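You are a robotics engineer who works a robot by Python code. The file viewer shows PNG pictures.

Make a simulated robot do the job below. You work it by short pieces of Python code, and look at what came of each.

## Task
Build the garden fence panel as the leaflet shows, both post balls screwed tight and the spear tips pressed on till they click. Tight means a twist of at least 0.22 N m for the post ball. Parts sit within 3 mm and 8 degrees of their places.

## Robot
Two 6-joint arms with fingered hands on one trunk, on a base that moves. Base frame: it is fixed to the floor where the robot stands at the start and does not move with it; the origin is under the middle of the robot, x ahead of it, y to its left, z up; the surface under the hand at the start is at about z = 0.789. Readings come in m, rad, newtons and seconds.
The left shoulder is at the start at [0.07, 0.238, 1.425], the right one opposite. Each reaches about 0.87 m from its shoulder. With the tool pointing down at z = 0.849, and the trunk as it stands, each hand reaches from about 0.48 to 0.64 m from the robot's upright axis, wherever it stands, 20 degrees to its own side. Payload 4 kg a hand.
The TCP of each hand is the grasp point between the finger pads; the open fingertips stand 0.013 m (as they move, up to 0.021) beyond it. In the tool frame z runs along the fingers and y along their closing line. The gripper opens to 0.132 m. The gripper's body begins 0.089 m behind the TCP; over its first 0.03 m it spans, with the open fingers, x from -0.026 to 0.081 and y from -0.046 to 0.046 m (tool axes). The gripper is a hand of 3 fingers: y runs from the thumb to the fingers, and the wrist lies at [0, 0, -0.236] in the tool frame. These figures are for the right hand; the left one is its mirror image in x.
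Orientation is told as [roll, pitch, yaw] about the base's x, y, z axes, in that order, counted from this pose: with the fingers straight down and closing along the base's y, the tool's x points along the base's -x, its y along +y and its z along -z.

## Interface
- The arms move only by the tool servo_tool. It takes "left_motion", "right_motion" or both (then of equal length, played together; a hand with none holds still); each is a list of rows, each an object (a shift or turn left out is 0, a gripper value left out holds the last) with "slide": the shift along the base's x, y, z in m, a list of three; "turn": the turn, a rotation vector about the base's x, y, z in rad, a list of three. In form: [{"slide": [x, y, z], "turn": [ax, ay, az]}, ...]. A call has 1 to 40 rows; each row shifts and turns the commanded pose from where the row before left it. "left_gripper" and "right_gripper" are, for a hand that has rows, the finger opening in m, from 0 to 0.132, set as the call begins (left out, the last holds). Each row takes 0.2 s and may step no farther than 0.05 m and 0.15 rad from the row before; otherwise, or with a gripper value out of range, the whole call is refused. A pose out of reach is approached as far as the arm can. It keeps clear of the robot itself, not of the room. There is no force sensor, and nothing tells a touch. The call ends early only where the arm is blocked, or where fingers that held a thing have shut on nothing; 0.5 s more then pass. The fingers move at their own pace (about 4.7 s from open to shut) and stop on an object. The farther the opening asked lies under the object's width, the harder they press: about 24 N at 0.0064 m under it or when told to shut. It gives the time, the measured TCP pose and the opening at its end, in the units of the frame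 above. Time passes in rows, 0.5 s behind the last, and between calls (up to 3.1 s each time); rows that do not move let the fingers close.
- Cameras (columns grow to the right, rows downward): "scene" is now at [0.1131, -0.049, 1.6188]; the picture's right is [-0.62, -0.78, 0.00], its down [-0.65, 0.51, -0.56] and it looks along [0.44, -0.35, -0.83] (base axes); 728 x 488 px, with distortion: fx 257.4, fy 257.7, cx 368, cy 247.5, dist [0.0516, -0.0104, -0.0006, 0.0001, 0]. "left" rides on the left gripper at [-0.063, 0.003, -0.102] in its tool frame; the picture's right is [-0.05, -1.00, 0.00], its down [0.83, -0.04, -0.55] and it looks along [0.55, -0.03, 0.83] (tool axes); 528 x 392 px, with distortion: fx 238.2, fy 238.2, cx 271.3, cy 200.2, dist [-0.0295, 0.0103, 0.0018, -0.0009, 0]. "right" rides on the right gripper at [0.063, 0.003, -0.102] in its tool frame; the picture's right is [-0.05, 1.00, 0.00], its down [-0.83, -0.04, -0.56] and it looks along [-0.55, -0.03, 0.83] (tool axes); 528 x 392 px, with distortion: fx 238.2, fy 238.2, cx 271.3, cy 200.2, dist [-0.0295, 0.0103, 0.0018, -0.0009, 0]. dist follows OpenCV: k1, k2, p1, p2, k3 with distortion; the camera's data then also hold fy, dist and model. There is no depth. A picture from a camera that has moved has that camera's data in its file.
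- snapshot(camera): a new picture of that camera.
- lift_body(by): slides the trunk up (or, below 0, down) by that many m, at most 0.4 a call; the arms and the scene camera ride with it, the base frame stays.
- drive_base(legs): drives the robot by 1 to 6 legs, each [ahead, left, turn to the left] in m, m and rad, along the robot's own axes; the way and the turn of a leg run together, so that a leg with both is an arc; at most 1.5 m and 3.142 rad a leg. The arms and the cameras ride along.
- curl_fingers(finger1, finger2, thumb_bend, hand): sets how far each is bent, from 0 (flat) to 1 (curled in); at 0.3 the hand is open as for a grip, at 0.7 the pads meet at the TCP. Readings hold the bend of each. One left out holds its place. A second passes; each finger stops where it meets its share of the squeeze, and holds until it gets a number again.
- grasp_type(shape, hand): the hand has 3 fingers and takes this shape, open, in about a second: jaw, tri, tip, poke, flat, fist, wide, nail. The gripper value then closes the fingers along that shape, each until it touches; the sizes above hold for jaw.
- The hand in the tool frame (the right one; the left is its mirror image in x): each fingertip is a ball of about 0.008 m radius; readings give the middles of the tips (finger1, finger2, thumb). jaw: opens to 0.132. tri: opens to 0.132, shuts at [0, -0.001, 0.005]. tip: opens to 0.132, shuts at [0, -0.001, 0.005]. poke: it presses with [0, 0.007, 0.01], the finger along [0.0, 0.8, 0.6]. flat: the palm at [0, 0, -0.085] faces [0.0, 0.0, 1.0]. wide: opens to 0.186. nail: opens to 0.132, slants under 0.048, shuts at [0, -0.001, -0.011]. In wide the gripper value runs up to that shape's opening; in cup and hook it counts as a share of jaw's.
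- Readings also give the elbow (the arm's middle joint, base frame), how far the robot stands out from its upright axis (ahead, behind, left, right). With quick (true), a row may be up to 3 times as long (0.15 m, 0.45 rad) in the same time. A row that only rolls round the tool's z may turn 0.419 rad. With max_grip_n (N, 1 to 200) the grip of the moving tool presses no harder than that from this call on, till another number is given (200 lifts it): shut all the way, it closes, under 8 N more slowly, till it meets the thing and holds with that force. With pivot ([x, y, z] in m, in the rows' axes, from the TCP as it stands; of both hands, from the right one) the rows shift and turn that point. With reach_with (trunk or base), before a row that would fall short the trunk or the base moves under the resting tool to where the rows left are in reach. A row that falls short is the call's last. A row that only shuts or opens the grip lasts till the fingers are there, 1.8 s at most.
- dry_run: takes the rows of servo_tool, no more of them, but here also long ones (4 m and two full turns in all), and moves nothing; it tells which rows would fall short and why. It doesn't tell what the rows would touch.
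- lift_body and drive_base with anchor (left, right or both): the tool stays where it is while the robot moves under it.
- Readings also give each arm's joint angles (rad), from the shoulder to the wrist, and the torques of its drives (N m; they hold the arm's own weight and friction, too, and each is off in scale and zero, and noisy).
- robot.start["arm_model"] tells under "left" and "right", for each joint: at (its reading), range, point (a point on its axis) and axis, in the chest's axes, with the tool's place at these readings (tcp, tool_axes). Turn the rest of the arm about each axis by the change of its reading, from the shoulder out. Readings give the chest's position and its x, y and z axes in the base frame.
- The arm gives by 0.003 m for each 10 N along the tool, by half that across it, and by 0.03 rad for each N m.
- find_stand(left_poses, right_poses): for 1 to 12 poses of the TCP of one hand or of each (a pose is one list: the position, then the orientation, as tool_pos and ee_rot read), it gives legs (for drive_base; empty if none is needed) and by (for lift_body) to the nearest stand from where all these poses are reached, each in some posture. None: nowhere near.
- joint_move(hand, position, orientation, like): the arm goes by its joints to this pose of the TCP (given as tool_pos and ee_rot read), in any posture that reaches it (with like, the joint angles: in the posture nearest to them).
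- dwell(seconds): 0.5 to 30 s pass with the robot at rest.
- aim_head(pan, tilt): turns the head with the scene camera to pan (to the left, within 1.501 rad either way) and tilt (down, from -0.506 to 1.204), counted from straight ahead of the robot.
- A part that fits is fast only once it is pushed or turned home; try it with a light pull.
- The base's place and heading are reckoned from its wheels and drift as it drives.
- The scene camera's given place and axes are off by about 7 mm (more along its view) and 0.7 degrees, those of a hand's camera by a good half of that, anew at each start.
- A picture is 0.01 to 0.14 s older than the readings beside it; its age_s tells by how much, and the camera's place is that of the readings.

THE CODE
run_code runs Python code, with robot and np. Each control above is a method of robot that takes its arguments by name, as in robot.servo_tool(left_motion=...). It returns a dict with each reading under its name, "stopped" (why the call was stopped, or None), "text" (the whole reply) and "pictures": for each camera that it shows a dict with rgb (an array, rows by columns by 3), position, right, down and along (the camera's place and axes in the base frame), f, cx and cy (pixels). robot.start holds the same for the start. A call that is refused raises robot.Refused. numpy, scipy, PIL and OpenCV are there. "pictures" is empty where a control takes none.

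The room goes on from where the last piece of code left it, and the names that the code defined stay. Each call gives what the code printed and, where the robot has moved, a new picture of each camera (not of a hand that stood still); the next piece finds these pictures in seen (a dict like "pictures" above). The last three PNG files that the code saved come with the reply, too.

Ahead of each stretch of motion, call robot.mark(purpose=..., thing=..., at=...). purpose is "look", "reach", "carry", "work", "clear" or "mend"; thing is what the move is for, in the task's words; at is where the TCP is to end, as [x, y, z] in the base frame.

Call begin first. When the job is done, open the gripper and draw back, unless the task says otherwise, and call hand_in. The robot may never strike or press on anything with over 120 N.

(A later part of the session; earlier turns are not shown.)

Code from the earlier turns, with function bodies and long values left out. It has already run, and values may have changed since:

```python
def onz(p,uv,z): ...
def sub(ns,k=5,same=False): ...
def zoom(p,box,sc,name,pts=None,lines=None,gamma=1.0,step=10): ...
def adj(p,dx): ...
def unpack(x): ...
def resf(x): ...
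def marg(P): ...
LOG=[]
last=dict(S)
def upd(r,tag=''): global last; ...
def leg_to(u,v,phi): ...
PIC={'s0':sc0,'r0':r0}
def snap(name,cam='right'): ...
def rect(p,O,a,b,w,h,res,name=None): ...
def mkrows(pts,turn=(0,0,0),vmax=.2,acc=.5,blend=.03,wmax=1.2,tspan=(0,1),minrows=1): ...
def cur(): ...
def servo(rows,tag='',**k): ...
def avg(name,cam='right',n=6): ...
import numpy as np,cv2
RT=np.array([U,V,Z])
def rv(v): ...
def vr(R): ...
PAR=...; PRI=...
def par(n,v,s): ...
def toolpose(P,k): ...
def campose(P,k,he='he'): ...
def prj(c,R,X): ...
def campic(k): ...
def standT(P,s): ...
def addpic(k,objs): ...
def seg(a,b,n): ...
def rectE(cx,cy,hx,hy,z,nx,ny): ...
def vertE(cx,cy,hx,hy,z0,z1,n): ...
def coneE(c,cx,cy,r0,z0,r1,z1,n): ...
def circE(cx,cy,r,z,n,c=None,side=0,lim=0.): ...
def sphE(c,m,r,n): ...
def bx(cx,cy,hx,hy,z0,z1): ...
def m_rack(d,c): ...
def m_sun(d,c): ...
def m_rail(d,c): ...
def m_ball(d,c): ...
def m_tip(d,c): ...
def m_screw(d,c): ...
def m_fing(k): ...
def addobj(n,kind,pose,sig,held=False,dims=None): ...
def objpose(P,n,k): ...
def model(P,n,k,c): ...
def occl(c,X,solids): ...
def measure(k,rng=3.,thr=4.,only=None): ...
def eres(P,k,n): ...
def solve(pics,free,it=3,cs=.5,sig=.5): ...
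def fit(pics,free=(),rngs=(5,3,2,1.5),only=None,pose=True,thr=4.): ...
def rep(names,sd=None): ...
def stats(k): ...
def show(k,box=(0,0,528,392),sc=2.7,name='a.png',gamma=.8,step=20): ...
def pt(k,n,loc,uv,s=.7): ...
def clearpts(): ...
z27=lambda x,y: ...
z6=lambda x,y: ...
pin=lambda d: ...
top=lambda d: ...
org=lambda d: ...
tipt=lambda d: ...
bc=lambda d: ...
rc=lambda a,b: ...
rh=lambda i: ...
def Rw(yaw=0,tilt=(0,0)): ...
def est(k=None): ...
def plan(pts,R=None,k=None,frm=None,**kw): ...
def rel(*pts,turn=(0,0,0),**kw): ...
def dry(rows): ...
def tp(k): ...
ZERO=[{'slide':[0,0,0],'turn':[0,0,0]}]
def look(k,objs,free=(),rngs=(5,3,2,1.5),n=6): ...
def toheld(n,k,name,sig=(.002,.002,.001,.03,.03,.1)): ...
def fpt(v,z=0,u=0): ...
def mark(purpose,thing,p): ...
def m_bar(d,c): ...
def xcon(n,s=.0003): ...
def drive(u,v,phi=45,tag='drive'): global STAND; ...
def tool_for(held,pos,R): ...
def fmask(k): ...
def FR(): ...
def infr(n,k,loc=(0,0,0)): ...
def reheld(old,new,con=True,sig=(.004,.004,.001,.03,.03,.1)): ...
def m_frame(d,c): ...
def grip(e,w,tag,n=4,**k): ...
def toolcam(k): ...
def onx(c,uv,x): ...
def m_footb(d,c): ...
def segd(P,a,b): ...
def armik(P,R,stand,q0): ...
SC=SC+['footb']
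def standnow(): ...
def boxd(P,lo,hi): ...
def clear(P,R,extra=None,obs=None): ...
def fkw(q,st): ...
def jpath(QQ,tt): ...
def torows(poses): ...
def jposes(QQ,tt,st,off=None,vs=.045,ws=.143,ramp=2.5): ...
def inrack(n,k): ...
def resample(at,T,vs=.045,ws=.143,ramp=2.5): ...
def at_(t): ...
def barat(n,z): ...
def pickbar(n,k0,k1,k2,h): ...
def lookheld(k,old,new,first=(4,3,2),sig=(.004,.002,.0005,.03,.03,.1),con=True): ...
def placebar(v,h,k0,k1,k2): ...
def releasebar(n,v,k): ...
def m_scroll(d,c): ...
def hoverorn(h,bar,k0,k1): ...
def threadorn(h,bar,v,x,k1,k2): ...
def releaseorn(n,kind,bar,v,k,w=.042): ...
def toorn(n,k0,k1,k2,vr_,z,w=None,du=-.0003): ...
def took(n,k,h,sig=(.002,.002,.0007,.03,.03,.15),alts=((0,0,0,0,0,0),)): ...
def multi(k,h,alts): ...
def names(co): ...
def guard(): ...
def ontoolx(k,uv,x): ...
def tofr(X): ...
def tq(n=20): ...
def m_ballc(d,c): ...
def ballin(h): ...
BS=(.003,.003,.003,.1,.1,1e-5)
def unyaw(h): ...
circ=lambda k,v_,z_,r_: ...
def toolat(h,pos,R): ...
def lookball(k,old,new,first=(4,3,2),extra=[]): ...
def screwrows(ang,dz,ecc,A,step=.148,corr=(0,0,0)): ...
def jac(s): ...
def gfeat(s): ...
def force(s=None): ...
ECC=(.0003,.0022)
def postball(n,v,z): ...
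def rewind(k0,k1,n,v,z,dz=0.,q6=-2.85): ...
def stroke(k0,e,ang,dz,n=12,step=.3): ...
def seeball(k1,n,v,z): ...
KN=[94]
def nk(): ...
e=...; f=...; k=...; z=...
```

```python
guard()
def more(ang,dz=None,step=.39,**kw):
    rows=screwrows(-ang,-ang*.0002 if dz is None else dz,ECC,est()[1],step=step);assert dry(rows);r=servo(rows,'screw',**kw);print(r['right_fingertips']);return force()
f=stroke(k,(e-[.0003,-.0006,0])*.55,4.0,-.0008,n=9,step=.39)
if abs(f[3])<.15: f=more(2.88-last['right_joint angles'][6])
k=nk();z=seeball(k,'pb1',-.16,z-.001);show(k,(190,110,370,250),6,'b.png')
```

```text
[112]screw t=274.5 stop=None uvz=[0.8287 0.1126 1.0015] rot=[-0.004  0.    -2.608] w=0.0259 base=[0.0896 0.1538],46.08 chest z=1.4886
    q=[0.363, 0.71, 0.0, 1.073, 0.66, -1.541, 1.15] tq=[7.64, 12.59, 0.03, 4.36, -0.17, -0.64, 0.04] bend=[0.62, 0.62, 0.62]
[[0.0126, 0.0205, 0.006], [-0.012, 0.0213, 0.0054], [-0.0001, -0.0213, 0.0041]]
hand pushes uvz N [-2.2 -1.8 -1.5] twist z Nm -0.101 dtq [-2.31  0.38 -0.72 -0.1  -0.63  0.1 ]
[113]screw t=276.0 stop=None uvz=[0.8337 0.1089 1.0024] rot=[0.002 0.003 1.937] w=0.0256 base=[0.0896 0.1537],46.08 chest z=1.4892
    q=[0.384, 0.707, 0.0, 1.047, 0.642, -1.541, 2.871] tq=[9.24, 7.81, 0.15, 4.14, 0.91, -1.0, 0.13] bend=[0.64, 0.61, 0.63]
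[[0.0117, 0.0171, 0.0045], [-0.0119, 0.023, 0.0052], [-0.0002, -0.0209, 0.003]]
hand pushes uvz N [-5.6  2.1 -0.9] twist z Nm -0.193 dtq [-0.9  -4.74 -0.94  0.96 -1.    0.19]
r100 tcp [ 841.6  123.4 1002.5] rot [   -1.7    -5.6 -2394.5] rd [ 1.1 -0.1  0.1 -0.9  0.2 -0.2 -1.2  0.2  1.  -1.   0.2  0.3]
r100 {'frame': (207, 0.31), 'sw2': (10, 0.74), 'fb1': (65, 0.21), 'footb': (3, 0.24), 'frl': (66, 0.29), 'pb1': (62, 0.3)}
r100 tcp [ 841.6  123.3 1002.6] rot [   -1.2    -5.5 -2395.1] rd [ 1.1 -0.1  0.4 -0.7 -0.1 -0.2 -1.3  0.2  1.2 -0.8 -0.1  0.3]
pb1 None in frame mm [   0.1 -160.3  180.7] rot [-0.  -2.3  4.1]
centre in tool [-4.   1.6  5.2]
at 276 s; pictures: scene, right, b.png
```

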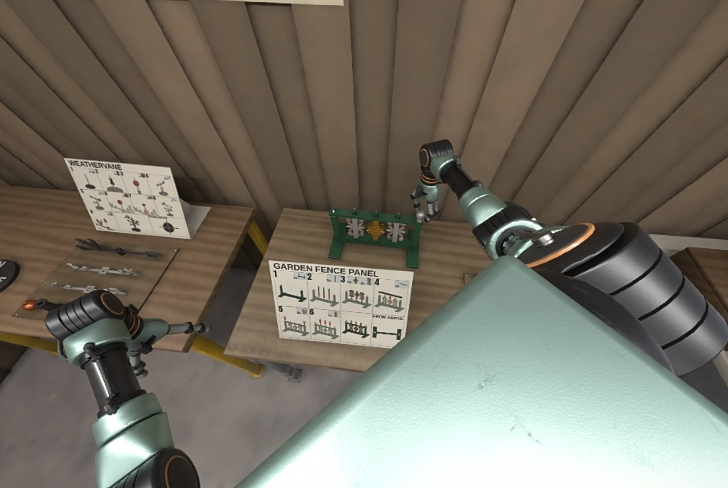

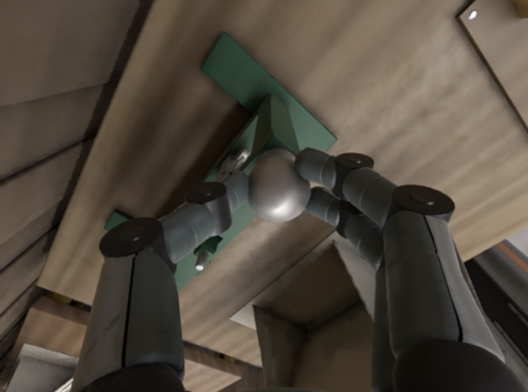

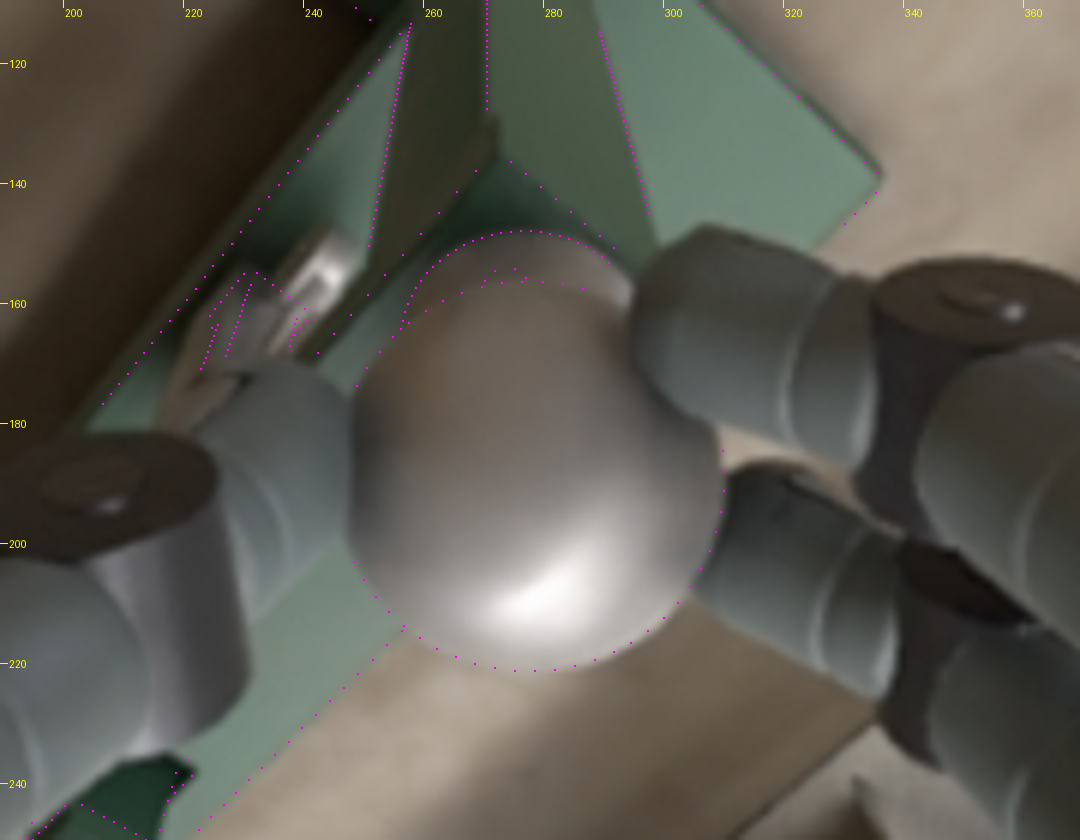

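```python
guard()
k1=nk();z,e=rewind(k,k1,'pb1',-.16,z,q6=1.65);k=k1;show(k)
```

```text
[114]rewind t=278.4 stop=None uvz=[0.8298 0.1126 0.9999] rot=[ 0.001 -0.004 -3.12 ] w=0.0424 base=[0.0896 0.1538],46.08 chest z=1.4885
    q=[0.372, 0.705, 0.0, 1.059, 0.648, -1.541, 1.655] tq=[10.59, 11.67, 0.12, 4.55, -0.07, -0.06, -0.06] bend=[0.57, 0.57, 0.57]
r101 tcp [ 837.   126.4 1000.9] rot [   -1.      1.5 -1173.7] rd [ 0.2  0.5  1.6  2.3 -1.5 -0.3 -0.2 -0.5  2.1  0.8  1.   0.3]
r101 {'frame': (250, 0.55), 'ball2': (40, 0.15), 'tip1': (33, 0.2), 'tip2': (33, 0.2), 'sw1': (5, 0.6), 'fb1': (74, 0.45), 'footb': (2, 1.1), 'fb2': (53, 1.15), 'fb3': (12, 1.04), 'frl': (128, 0.36), 'fing': (57, 0.96), 'pb1': (87, 0.45)}
r101 tcp [ 837.   126.5 1000.5] rot [   -1.4     1.8 -1173.3] rd [ 0.1  0.4  1.   2.1 -1.1 -0.3 -0.2 -0.5  1.5  0.6  1.5  0.3]
r101 {'frame': (232, 0.48), 'ball2': (40, 0.1), 'tip1': (33, 0.18), 'tip2': (33, 0.21), 'sw1': (5, 0.62), 'fb1': (70, 0.51), 'footb': (1, 1.13), 'fb2': (38, 0.62), 'fb3': (10, 0.88), 'frl': (123, 0.28), 'fing': (51, 0.85), 'pb1': (87, 0.18)}
pb1 None in frame mm [   0.3 -160.   180.1] rot [-1.2 -2.1  4.1]
tcp error [ 0.4 -0.5 -0.4]
at 278 s; pictures: scene, right, a.png
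```

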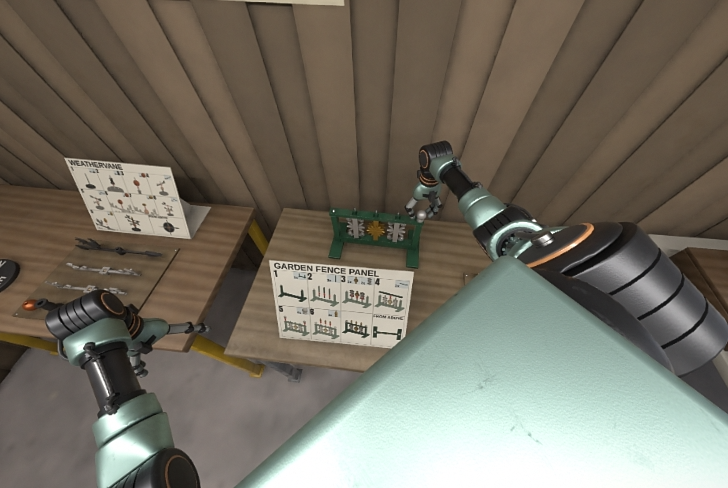

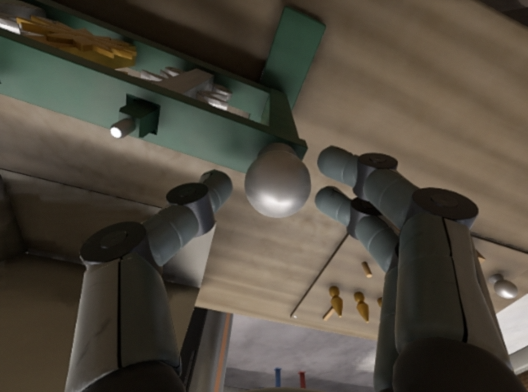

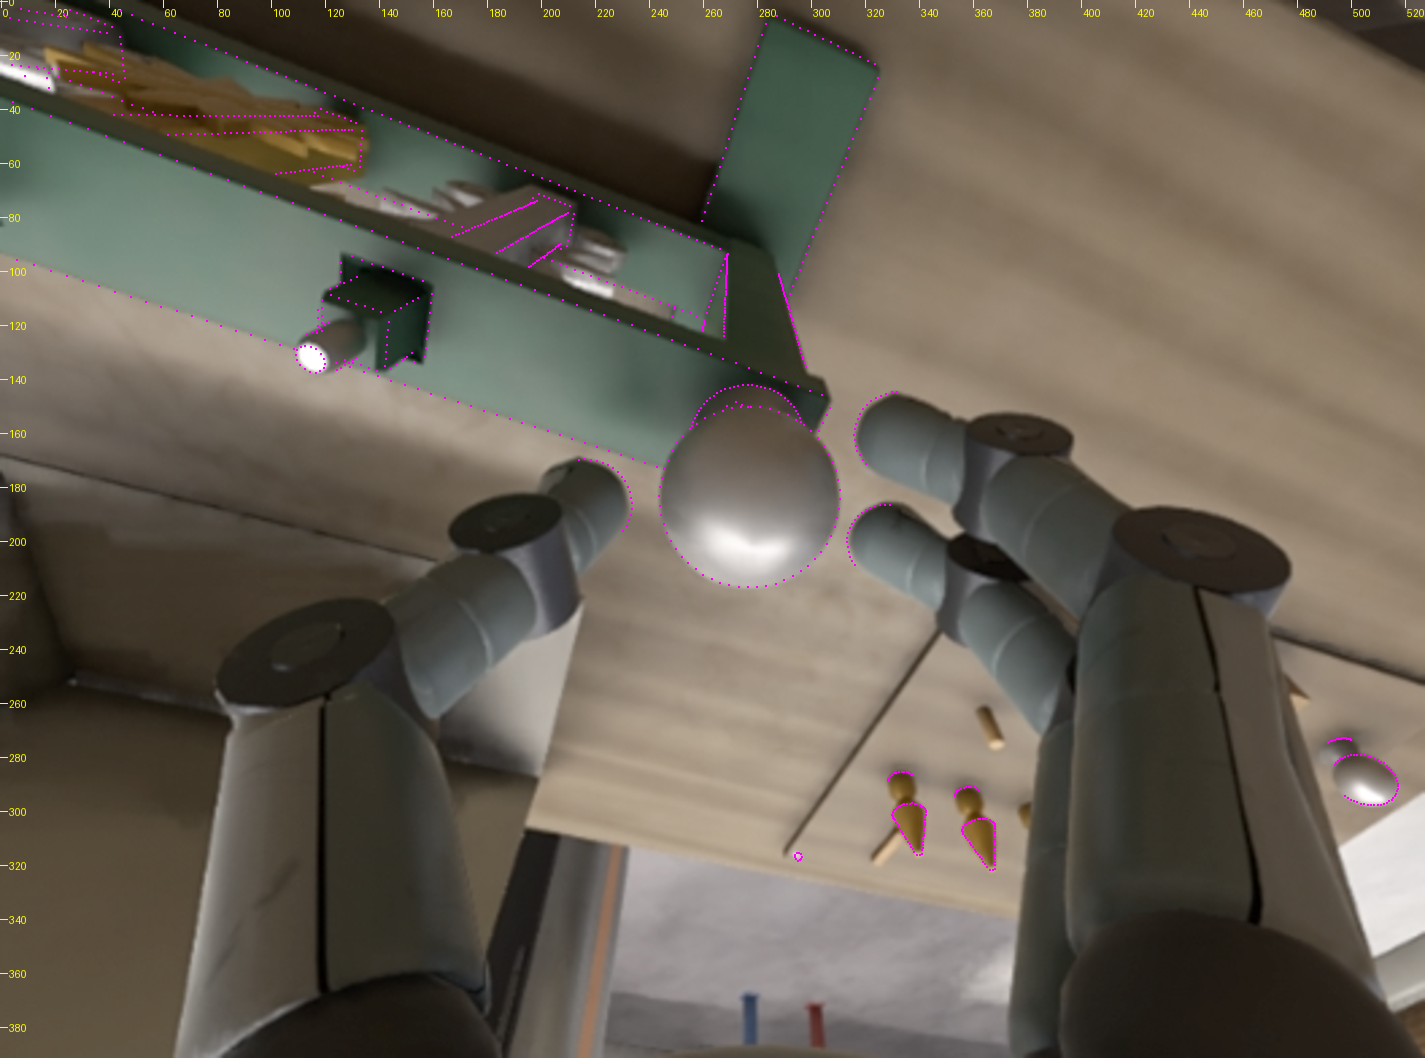

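```python
guard()
rows=[{'slide':(-RT.T@(e*.5)).tolist(),'turn':[0,0,0]}]+ZERO*4+screwrows(-.15,0,ECC,est(k)[1],step=.08)
r=servo(rows,'tighten',right_gripper=0.0,max_grip_n=24);print(r['right_fingertips']);f=force()
for it in range(4):
    if abs(f[3])>.36 or np.hypot(*f[:2])>8: break
    f=more(.15,dz=0,step=.08)
k=nk();z=seeball(k,'pb1',-.16,z);show(k,(190,110,370,250),6,'b.png')
```

```text
[115]tighten t=281.1 stop=None uvz=[0.8307 0.1138 1.0014] rot=[-0.002  0.002  3.023] w=0.0259 base=[0.0896 0.1538],46.08 chest z=1.4885
    q=[0.37, 0.705, 0.0, 1.065, 0.649, -1.536, 1.798] tq=[9.96, 11.57, 0.19, 4.88, 0.14, -0.5, 0.21] bend=[0.62, 0.61, 0.63]
[[0.0123, 0.0207, 0.005], [-0.0127, 0.0221, 0.0055], [0.0, -0.0214, 0.0042]]
hand pushes uvz N [-2.2 -0.1  1.3] twist z Nm -0.272 dtq [-0.07 -0.79 -0.23  0.2  -0.5   0.27]
[116]screw t=281.9 stop=None uvz=[0.8321 0.1145 1.0008] rot=[-0.002 -0.002  2.879] w=0.0255 base=[0.0896 0.1538],46.08 chest z=1.4888
    q=[0.377, 0.705, 0.0, 1.056, 0.648, -1.539, 1.939] tq=[9.31, 11.83, 0.46, 4.09, 0.03, -0.86, 0.27] bend=[0.63, 0.61, 0.63]
[[0.0118, 0.0205, 0.0055], [-0.0127, 0.0221, 0.0055], [0.0004, -0.0198, 0.0034]]
hand pushes uvz N [-3.3 -1.2  1.2] twist z Nm -0.335 dtq [-0.77 -0.57 -1.02  0.09 -0.85  0.33]
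[117]screw t=282.8 stop=None uvz=[0.8317 0.1144 1.001 ] rot=[0.    0.001 2.724] w=0.0257 base=[0.0895 0.1538],46.08 chest z=1.4888
    q=[0.375, 0.703, 0.0, 1.059, 0.646, -1.538, 2.093] tq=[9.42, 10.61, 0.47, 3.92, 0.17, -0.67, 0.35] bend=[0.63, 0.62, 0.63]
[[0.0118, 0.0205, 0.0055], [-0.0127, 0.0221, 0.0055], [-0.0001, -0.0197, 0.0031]]
hand pushes uvz N [-2.9 -0.2 -0.1] twist z Nm -0.414 dtq [-0.66 -1.8  -1.19  0.22 -0.67  0.41]
r102 tcp [ 839.2  127.3 1000.9] rot [    3.8    -0.7 -1610.2] rd [ 1.1 -0.7 -0.2  1.8 -1.8  0.3 -1.3  0.8  0.2  0.8 -0.1 -0.3]
r102 {'frame': (304, 0.45), 'rack': (98, 0.11), 'tip3': (51, 0.15), 'sw2': (10, 0.38), 'fb1': (90, 0.5), 'footb': (16, 0.21), 'fb2': (86, 0.57), 'fb3': (40, 0.47), 'frl': (152, 0.27), 'pb1': (69, 0.35)}
r102 tcp [ 839.3  127.3 1000.9] rot [    3.7    -0.3 -1610.1] rd [ 1.1 -0.7 -0.2  1.9 -1.4  0.3 -1.3  0.8  0.1  0.9  0.3 -0.3]
pb1 None in frame mm [   0.4 -160.1  180.3] rot [-0.  -1.9  4.1]
centre in tool [-1.5  2.3  3.8]
at 283 s; pictures: scene, right, b.png
```

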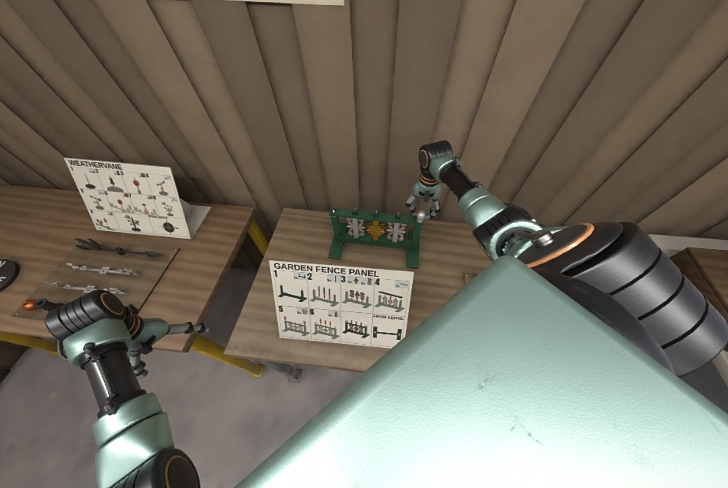

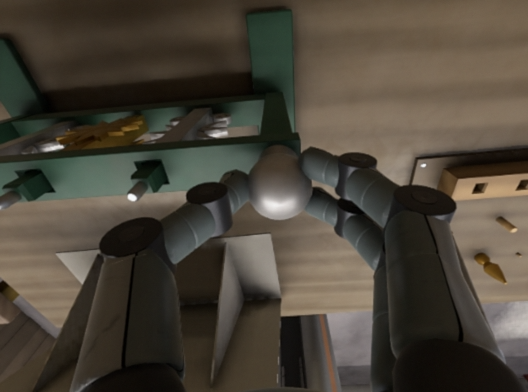

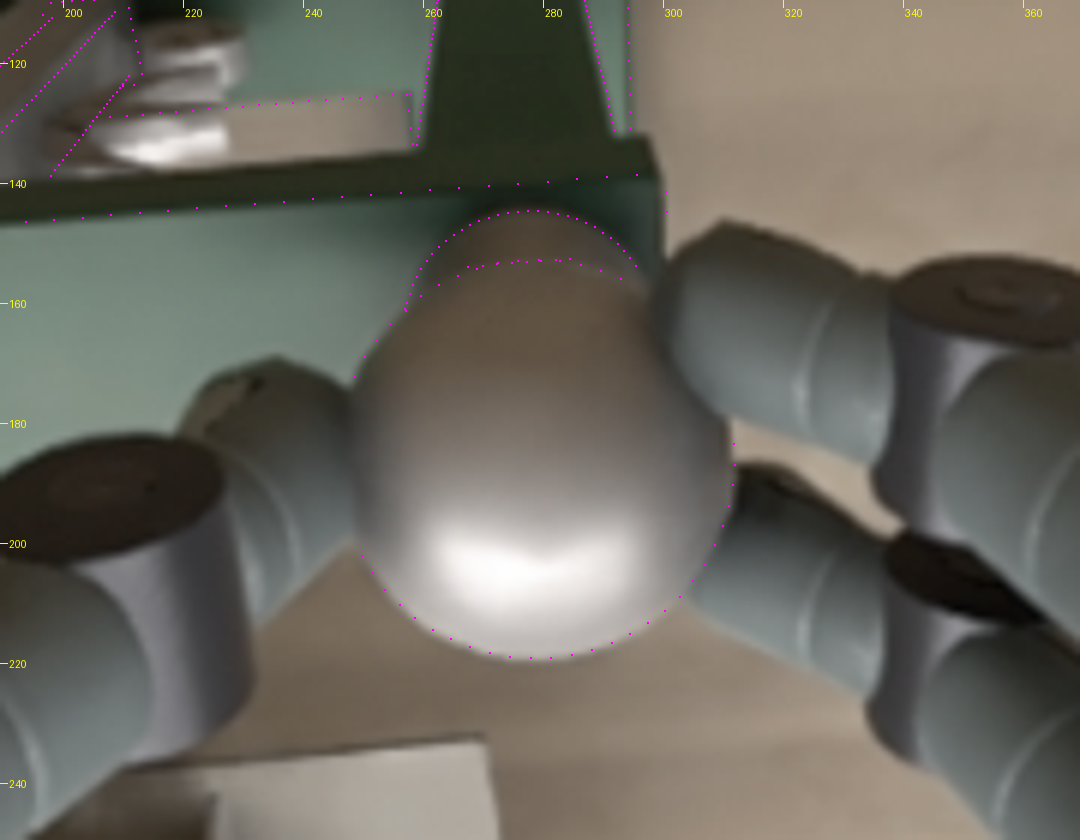

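```python
guard()
SC.append('pb1');PAR['opb1'][:3]=fpt(-.1602,.1802,.0002)-[0,0,PAR['z0'][0]];PAR['opb1'][3:]=0
for st in [(.10,.385,45,1.489),(.115,.39,45,1.489),(.10,.39,50,1.489)]: print(armik(fpt(.16,.211),Rw(3.25),st,[.3,.7,0,1.1,.6,-1.5,-2.7])[:3])
print(armik(np.r_[PAR['oball2'][:2],.821],Rw(1.8),(.10,-.31,45,1.489),[0,.6,0,1.1,.6,-1.1,-1.2])[:3])
p,A=est(k);g=np.r_[PAR['oball2'][:2],.8211]
mark('clear','first post ball',[.71,standnow()[1]-.07,1.04])
rows=ZERO*2+plan([np.r_[p[:2],1.048],[.71,standnow()[1]-.08,1.04]],Rw(.1),k,tspan=(.15,1),blend=.012);print(len(rows));assert dry(rows);servo(rows,'clear',right_gripper=.05)
mark('reach','second post ball',g)
drive(.10,-.31)
k=nk();look(k,SC+['fing'],rngs=(8,6,4,3,2,1.5));show(k)
```

```text
(array([ 0.6646,  0.4481,  0.    ,  0.7987,  0.3488, -1.5198, -2.7722]), np.float64(6.699509146115307e-05), np.float64(0.15751150421453766))
(array([ 0.5792,  0.4603,  0.    ,  0.9333,  0.3812, -1.5665, -2.7323]), np.float64(2.637570785566588e-05), np.float64(0.14835836059432167))
(array([ 0.514 ,  0.5872,  0.    ,  0.9389,  0.5039, -1.5416, -2.7109]), np.float64(2.788354743822102e-06), np.float64(0.15432627543644908))
(array([-0.0991,  0.5612,  0.    ,  1.144 ,  0.6307, -1.1187, -1.2626]), np.float64(5.099529563526766e-07), np.float64(0.5304650447342346))
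18
[118]clear t=287.5 stop=None uvz=[0.6987 0.0776 1.0395] rot=[-0.002 -0.001 -1.858] w=0.0494 base=[0.0896 0.1538],46.08 chest z=1.4896
    q=[-0.298, 1.147, 0.0, 1.796, 1.093, -1.372, 0.925] tq=[4.97, 13.36, 0.12, 2.41, 0.0, 0.03, -0.12] bend=[0.55, 0.55, 0.55]
[119]drive t=290.9 stop=None uvz=[ 0.7045 -0.4033  1.0395] rot=[-0.003 -0.004 -1.89 ] w=0.0494 base=[ 0.0994 -0.3082],44.42 chest z=1.4882
    q=[-0.297, 1.145, 0.0, 1.794, 1.094, -1.374, 0.925] tq=[5.12, 12.8, 0.0, 2.57, -0.13, -0.08, -0.14] bend=[0.55, 0.55, 0.55]
r103 tcp [ 717.1 -392.3 1039.4] rot [-3.9  3.5 59. ] rd [ 0.8 -1.  -0.1  0.2  0.6  0.1 -0.9  1.1 -0.5  0.1 -0.5 -0.2]
r103 {'rack': (20, 0.06), 'ball2': (56, 0.19), 'fing': (53, 0.41)}
at 291 s; pictures: scene, right, left, a.png
```

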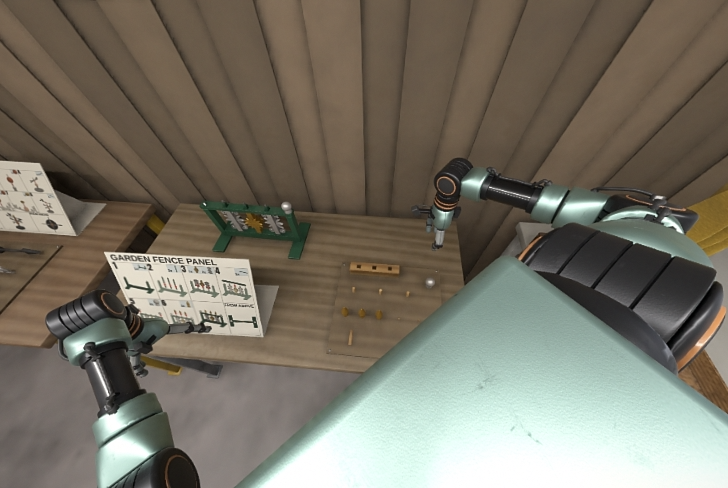

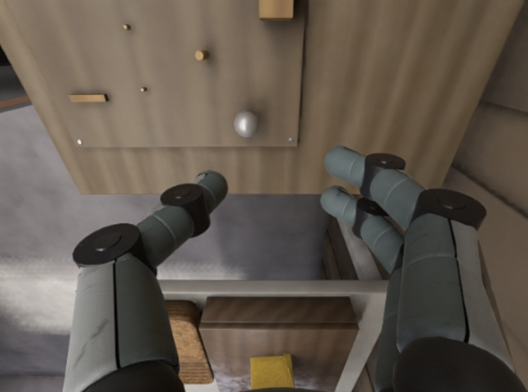

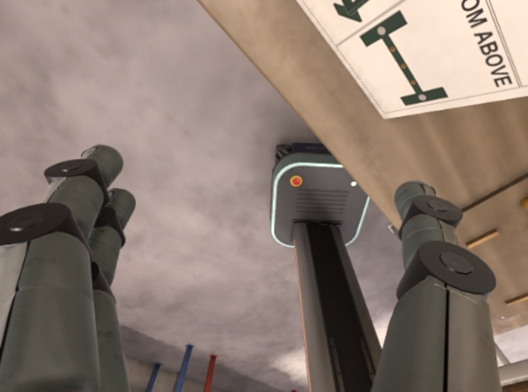

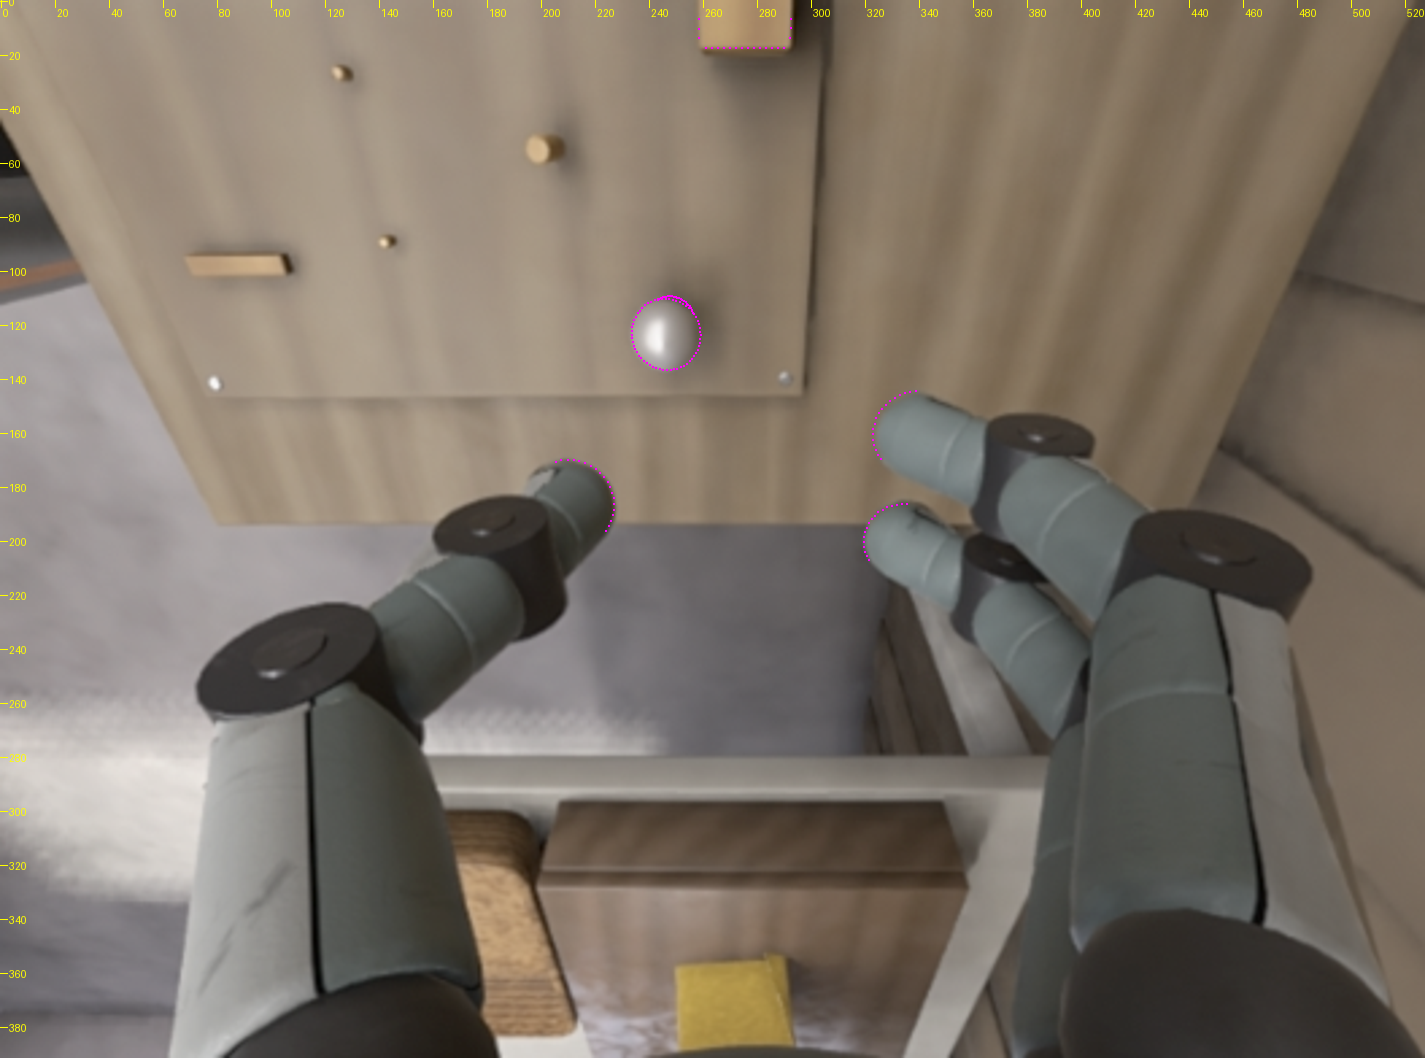

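```python
guard()
R=Rw(1.8);g=objpose(PAR,'ball2',None)[0]+[0,0,.0269]-R@[0,.002,.0042]
rows=plan([np.r_[g[:2],.90],g+[0,0,.0005]],R,k,vmax=.16,blend=.04,tspan=(0,.92));print(len(rows));assert dry(rows);servo(rows,'down ball2')
k=nk();look(k,SC+['fing'],rngs=(5,3,2,1.5));show(k,name='b.png',sc=2)
e=est(k)[0]-g;print(e*1000)
if np.abs(e).max()<.004 and len(eres(PAR,k,'ball2'))>55 and np.std(eres(PAR,k,'ball2'))<.45:
    r=grip(e*.9,0.0,'grip ball2',n=5,max_grip_n=22)
    k=nk();took('ball2',k,'b2',sig=BS);unyaw('b2');ballin('b2');show(k,(190,110,370,250),6)
```

```text
15
[120]down ball2 t=294.3 stop=None uvz=[ 0.668  -0.4386  0.8212] rot=[ 0.003  0.003 -0.149] w=0.0494 base=[ 0.0994 -0.3082],44.42 chest z=1.4895
    q=[-0.173, 0.59, 0.0, 1.211, 0.665, -1.105, -1.243] tq=[3.1, 9.62, -0.04, 3.68, -0.17, 0.03, -0.05] bend=[0.55, 0.55, 0.55]
r104 tcp [ 681.8 -426.9  821.3] rot [   5.3    1.2 1800. ] rd [ 1.  -0.3  0.2 -0.1  0.6 -0.8 -1.2  0.4 -0.6  0.1 -0.3  0.9]
r104 {'rack': (30, 0.09), 'ball2': (2, 0.66), 'fing': (48, 0.46)}
[-0.1645 -1.5788  0.3882]
at 294 s; pictures: scene, right, b.png
```

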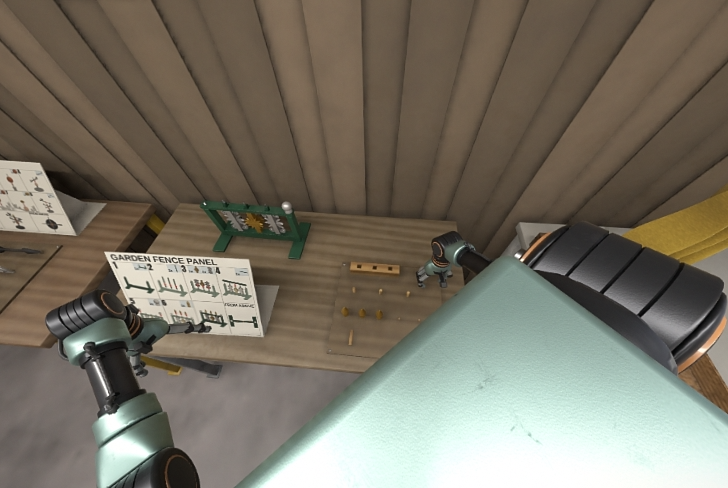

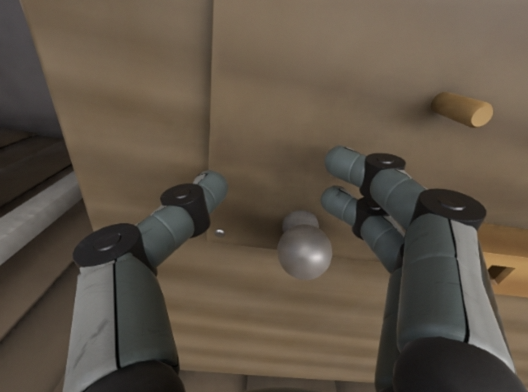

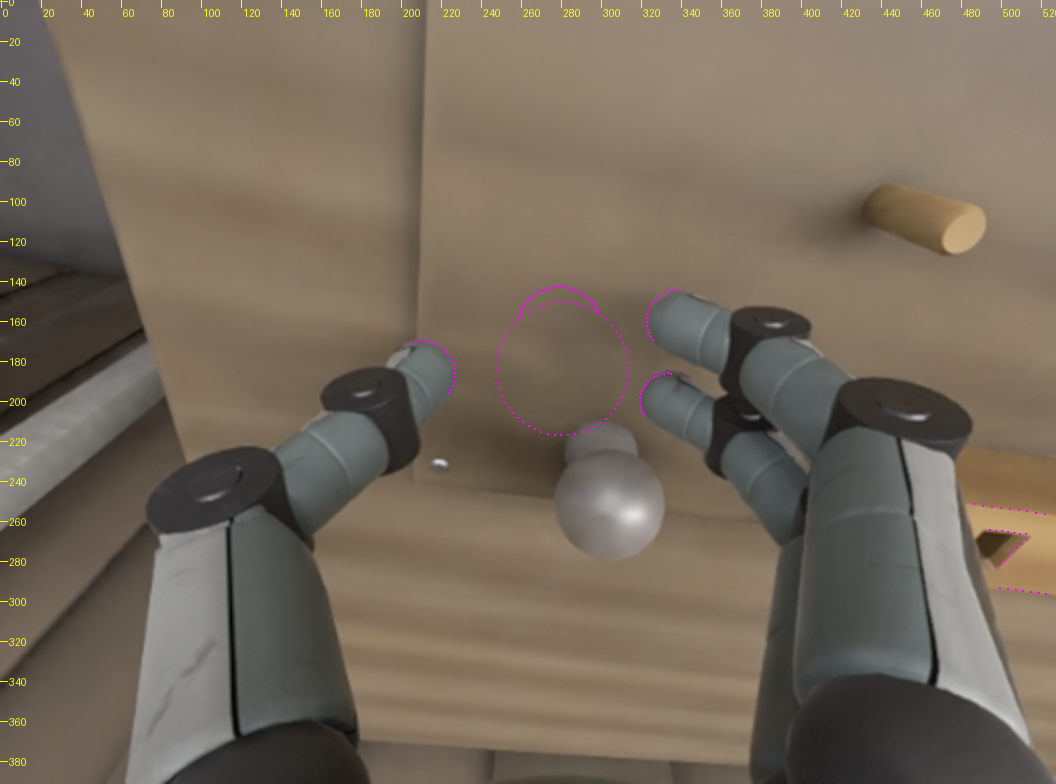

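```python
guard()
old=PAR['oball2'].copy()
X=onz(campic(k),(304.5,252),PAR['z0'][0]+.0269);PAR['oball2'][:2]=X[:2];PRI['oball2']=(PAR['oball2'].copy(),PRI['oball2'][1]);print(X)
k=nk();look(k,SC+['fing'],['oball2'],rngs=(4,3,2,1.5));print((PAR['oball2']-old)*1000);show(k)
p,A=est(k);print(A.T@(objpose(PAR,'ball2',None)[0]+[0,0,.0269]-p))
print(np.abs(PIC[k]['rgbf']-PIC['r104']['rgbf'])[200:290,270:340].mean())
print(LOG[-1][1].get('text','')[:600])
```

```text
[ 0.7274 -0.398   0.8167]
r105 tcp [ 681.4 -426.5  821.2] rot [   5.4    1.2 1796.4] rd [ 1.  -0.3 -0.  -0.1  0.7 -0.8 -1.2  0.4 -0.8  0.1 -0.3  0.9]
r105 {'rack': (30, 0.08), 'ball2': (82, 0.14), 'fing': (48, 0.45)}
oball2 [ 726.2 -398.4   -0.    -0.    -0.    -0. ] +- [0.9 0.4 0.  0.  0.  0. ]
[44.6088 25.0094  0.0001  0.     -0.      0.    ]
[-0.0499  0.0174  0.0043]
0.7136243
t: 294.3
left_tool_pos: [0.3897, 0.1111, 1.0029]
left_ee_rot: [0.002, 0.001, 0.4]
left_width: 0.132
left_shape: jaw
left_bend: [0.3, 0.3, 0.3]
left_fingertips: [[-0.0121, 0.0733, 0.0052], [0.0113, 0.0736, 0.0049], [0.0, -0.0752, 0.004]]
left_joint angles: [0.426, 0.002, 0.0, 1.339, 0.0, -1.765, 1.569]
left_joint torques: [16.39, 1.76, 0.58, 6.1, 0.04, 0.08, 0.09]
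left_elbow: [0.0962, -0.0152, 1.2121]
right_tool_pos: [0.4608, -0.6529, 0.8212]
right_ee_rot: [0.003, 0.003, -0.149]
right_width: 0.0494
right_shape: jaw
right_bend: [0.55, 0.55, 0.55]
right_fingertips: [[0.0122, 0.0324, 0.0059], [-0.
at 294 s; pictures: a.png
```

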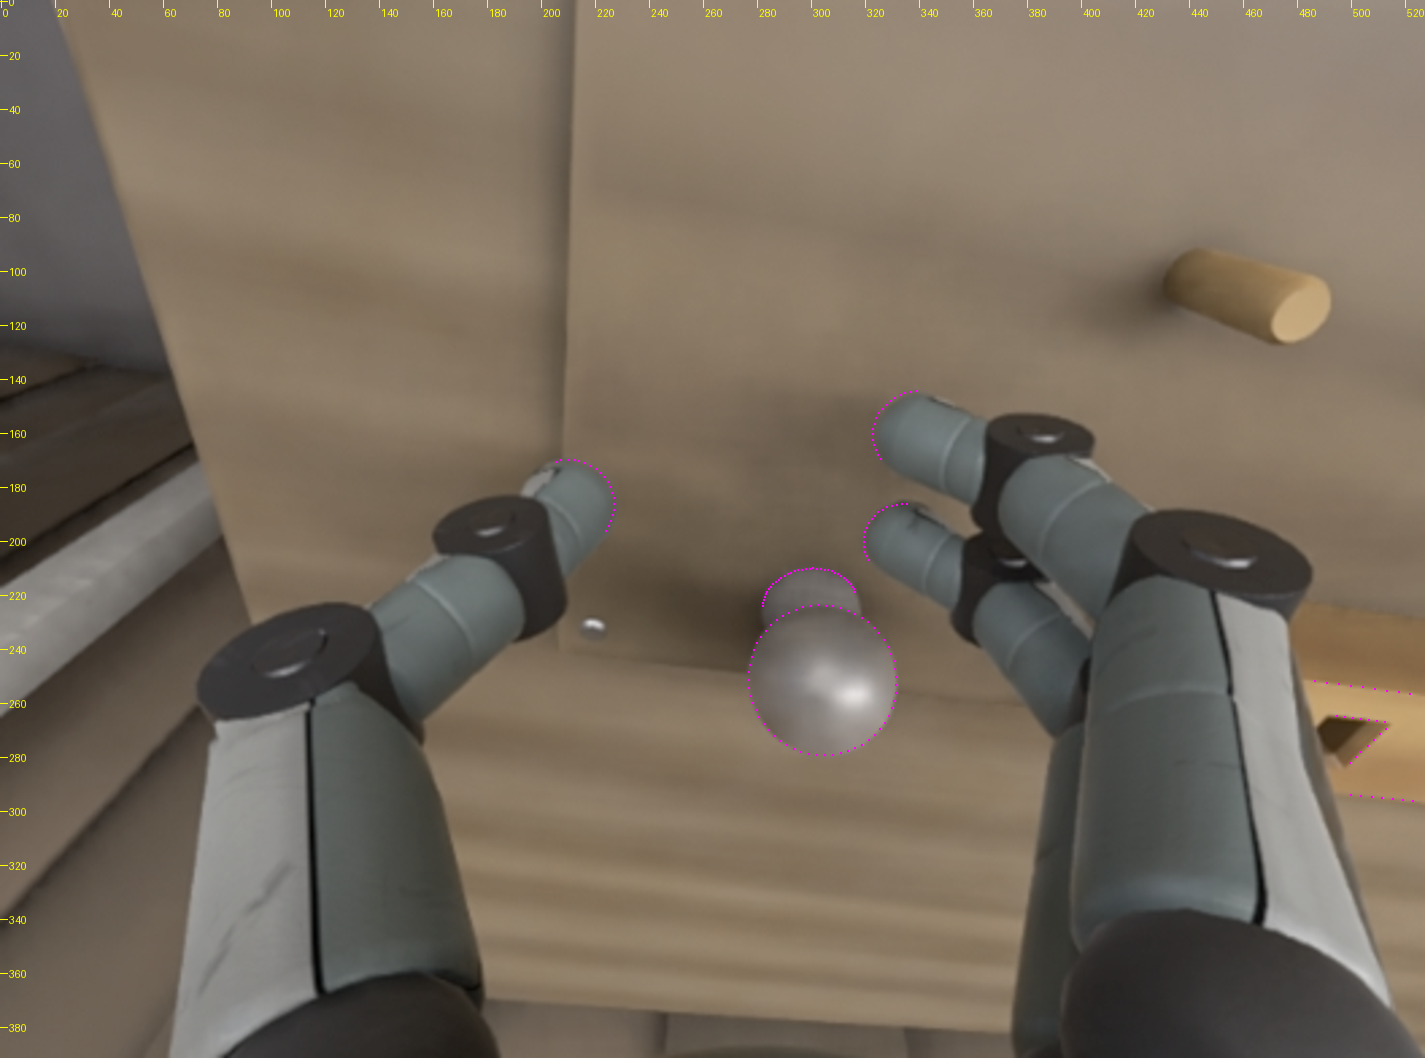

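```python
guard()
p,A=est(k);g=objpose(PAR,'ball2',None)[0]+[0,0,.0269]-Rw(1.8)@[0,.002,.0042]
mark('reach','second post ball',g)
rows=plan([p+Rw(1.8)@[-.017,.0165,0],g],None,k,vmax=.06,blend=.012);assert dry(rows);servo(rows,'to ball2')
k=nk();look(k,SC+['fing'],rngs=(5,3,2,1.5));show(k,name='b.png',sc=2)
e=est(k)[0]-g;print(e*1000)
if np.abs(e).max()<.004 and len(eres(PAR,k,'ball2'))>55 and np.std(eres(PAR,k,'ball2'))<.45:
    r=grip(e*.9,0.0,'grip ball2',n=5,max_grip_n=22)
    k=nk();took('ball2',k,'b2',sig=BS);unyaw('b2');ballin('b2');show(k,(190,110,370,250),6)
```

```text
[121]to ball2 t=295.7 stop=None uvz=[ 0.7148 -0.411   0.8217] rot=[ 0.003  0.004 -0.151] w=0.0494 base=[ 0.0994 -0.3082],44.42 chest z=1.4906
    q=[0.04, 0.546, 0.0, 1.0, 0.618, -1.127, -1.337] tq=[5.26, 9.69, 0.56, 4.48, -0.22, -0.07, 0.0] bend=[0.55, 0.55, 0.55]
r106 tcp [ 727.5 -398.5  821.3] rot [   6.1   -0.9 1795. ] rd [ 0.8 -0.3 -0.6  1.7 -0.8 -1.2 -0.9  0.4 -0.3 -1.2  1.   1.3]
r106 {'rack': (42, 0.14), 'ball2': (87, 0.21), 'fing': (37, 0.56)}
[0.8643 1.8267 0.4009]
[122]grip ball2 t=297.4 stop=None uvz=[ 0.7154 -0.4122  0.8218] rot=[ 0.003  0.003 -0.151] w=0.0278 base=[ 0.0994 -0.3082],44.42 chest z=1.4906
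    q=[0.035, 0.548, 0.0, 1.004, 0.618, -1.126, -1.335] tq=[6.64, 10.01, 0.48, 4.18, -0.07, -0.01, -0.08] bend=[0.63, 0.63, 0.61]
[[0.0121, 0.0211, 0.005], [-0.0121, 0.0207, 0.0043], [-0.0003, -0.0216, 0.0034]]
ob2 [    1.5    -0.3   -31.3    -4.4     0.1 -1795.5] +- 
[65.]
r107 tcp [ 726.3 -400.   821.1] rot [   4.4   -0.1 1795.6] rd [-0.2  0.1 -1.1  0.2 -0.6 -0.4  0.3 -0.1  0.7 -0.5  0.5  0.4]
ob2 [    0.7     0.3   -30.3    -2.2    20.6 -1795.5] +- [0.1 0.1 0.3 7.  6.9 0. ]
r107 {'rack': (45, 0.15), 'b2': (70, 0.11)}
b2 centre in tool [-0.1  1.1  3.4] axis [-0.013  0.013 -1.   ]
at 297 s; pictures: scene, right, b.png, a.png
```

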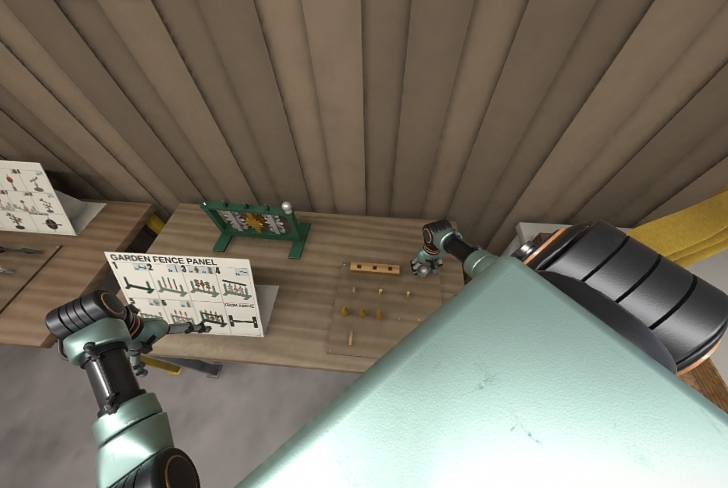

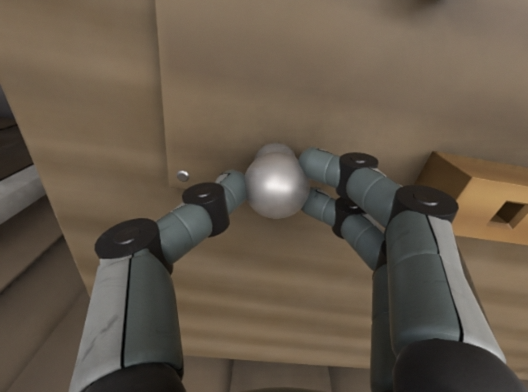

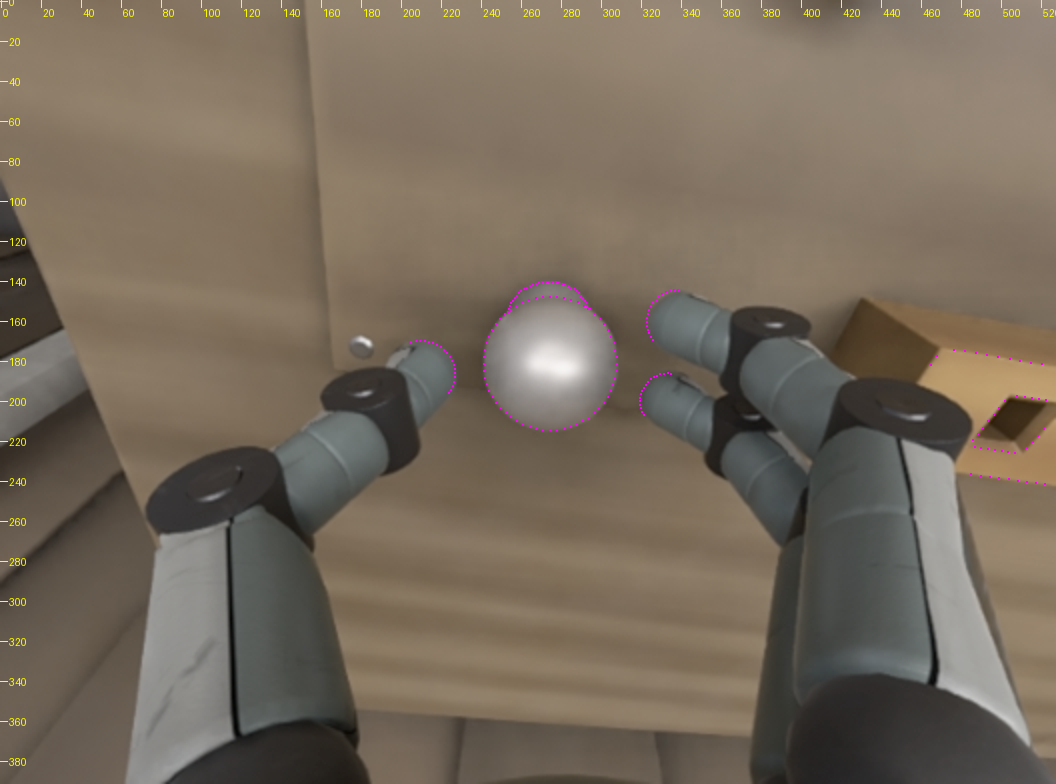

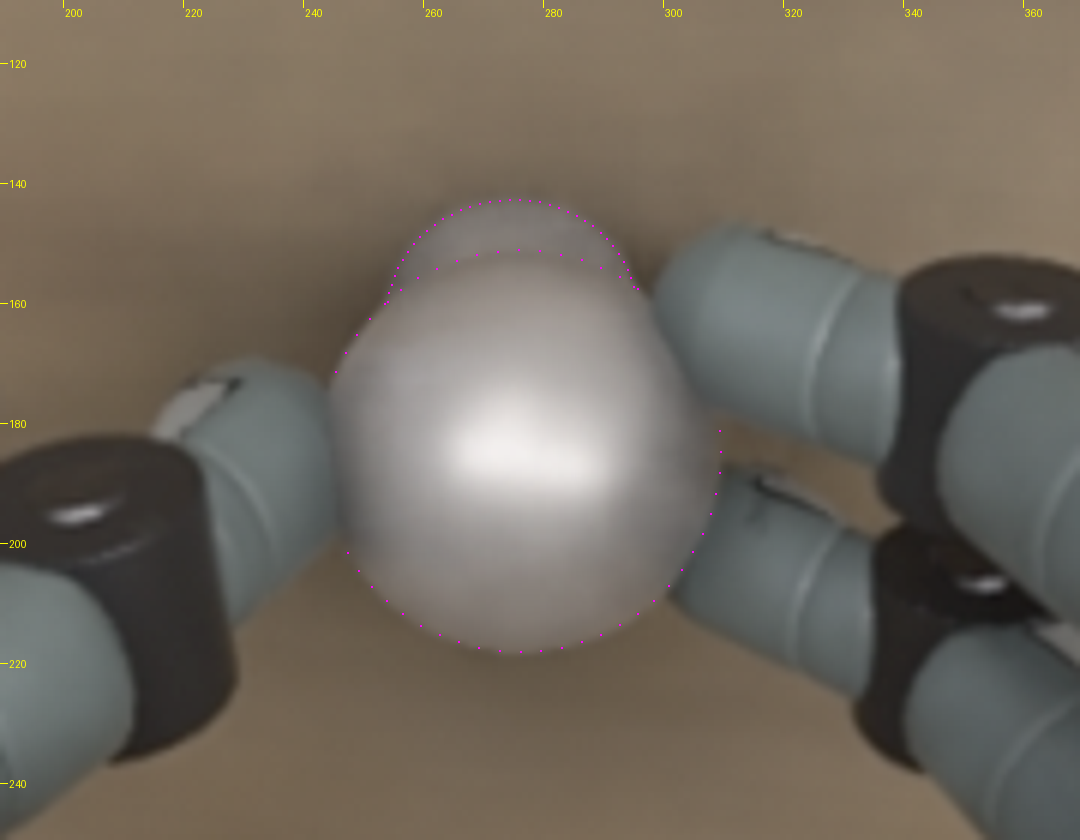

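```python
guard()
mark('carry','second post ball',fpt(.16,.216))
p,A=est(k)
rows=plan([p+[0,0,.11],[.755,standnow()[1]+.02,1.05]],Rw(3.22),k,tspan=(.1,1),blend=.05);assert dry(rows);r=servo(rows,'lift');print(r['right_fingertips'])
assert r['stopped'] is None and r['right_width']>.02
drive(.108,.378)
k=nk();lookheld(k,'b2','b2a',first=(8,6,4,3,2),sig=BS,con=False);ballin('b2a');show(k)
```

```text
[123]lift t=300.5 stop=None uvz=[ 0.7425 -0.2883  1.052 ] rot=[0.001 0.001 1.272] w=0.0269 base=[ 0.0994 -0.3082],44.42 chest z=1.4906
    q=[0.234, 0.607, 0.0, 1.576, 0.607, -1.81, -2.438] tq=[9.87, 9.07, 0.34, 5.21, -0.11, -0.13, -0.03] bend=[0.63, 0.63, 0.61]
[[0.0121, 0.0211, 0.005], [-0.0126, 0.0192, 0.005], [-0.0003, -0.0216, 0.0034]]
[124]drive t=304.9 stop=None uvz=[0.7473 0.4133 1.0523] rot=[ 0.003 -0.002  1.291] w=0.0269 base=[0.1059 0.3876],44.93 chest z=1.489
    q=[0.23, 0.611, 0.0, 1.576, 0.614, -1.805, -2.445] tq=[9.18, 9.84, 0.2, 5.3, -0.02, -0.01, -0.03] bend=[0.63, 0.63, 0.61]
r108 tcp [ 755.8  420.7 1051.5] rot [   -5.6     2.9 -2986.4] rd [ 0.3 -1.1 -1.4  0.1  0.5 -0.4 -0.4  1.3  0.2  1.  -1.   0.5]
r108 {'frame': (141, 0.29), 'fb3': (31, 0.22), 'frl': (89, 0.38), 'b2a': (75, 0.06)}
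ob2a [  0.5   0.5 -30.7  28.8  22.5  -0. ] +- [0.1 0.1 0.3 6.5 4.3 0. ]
b2a centre in tool [-0.3  1.1  3.8] axis [-0.029  0.023 -0.999]
at 305 s; pictures: scene, right, left, a.png
```

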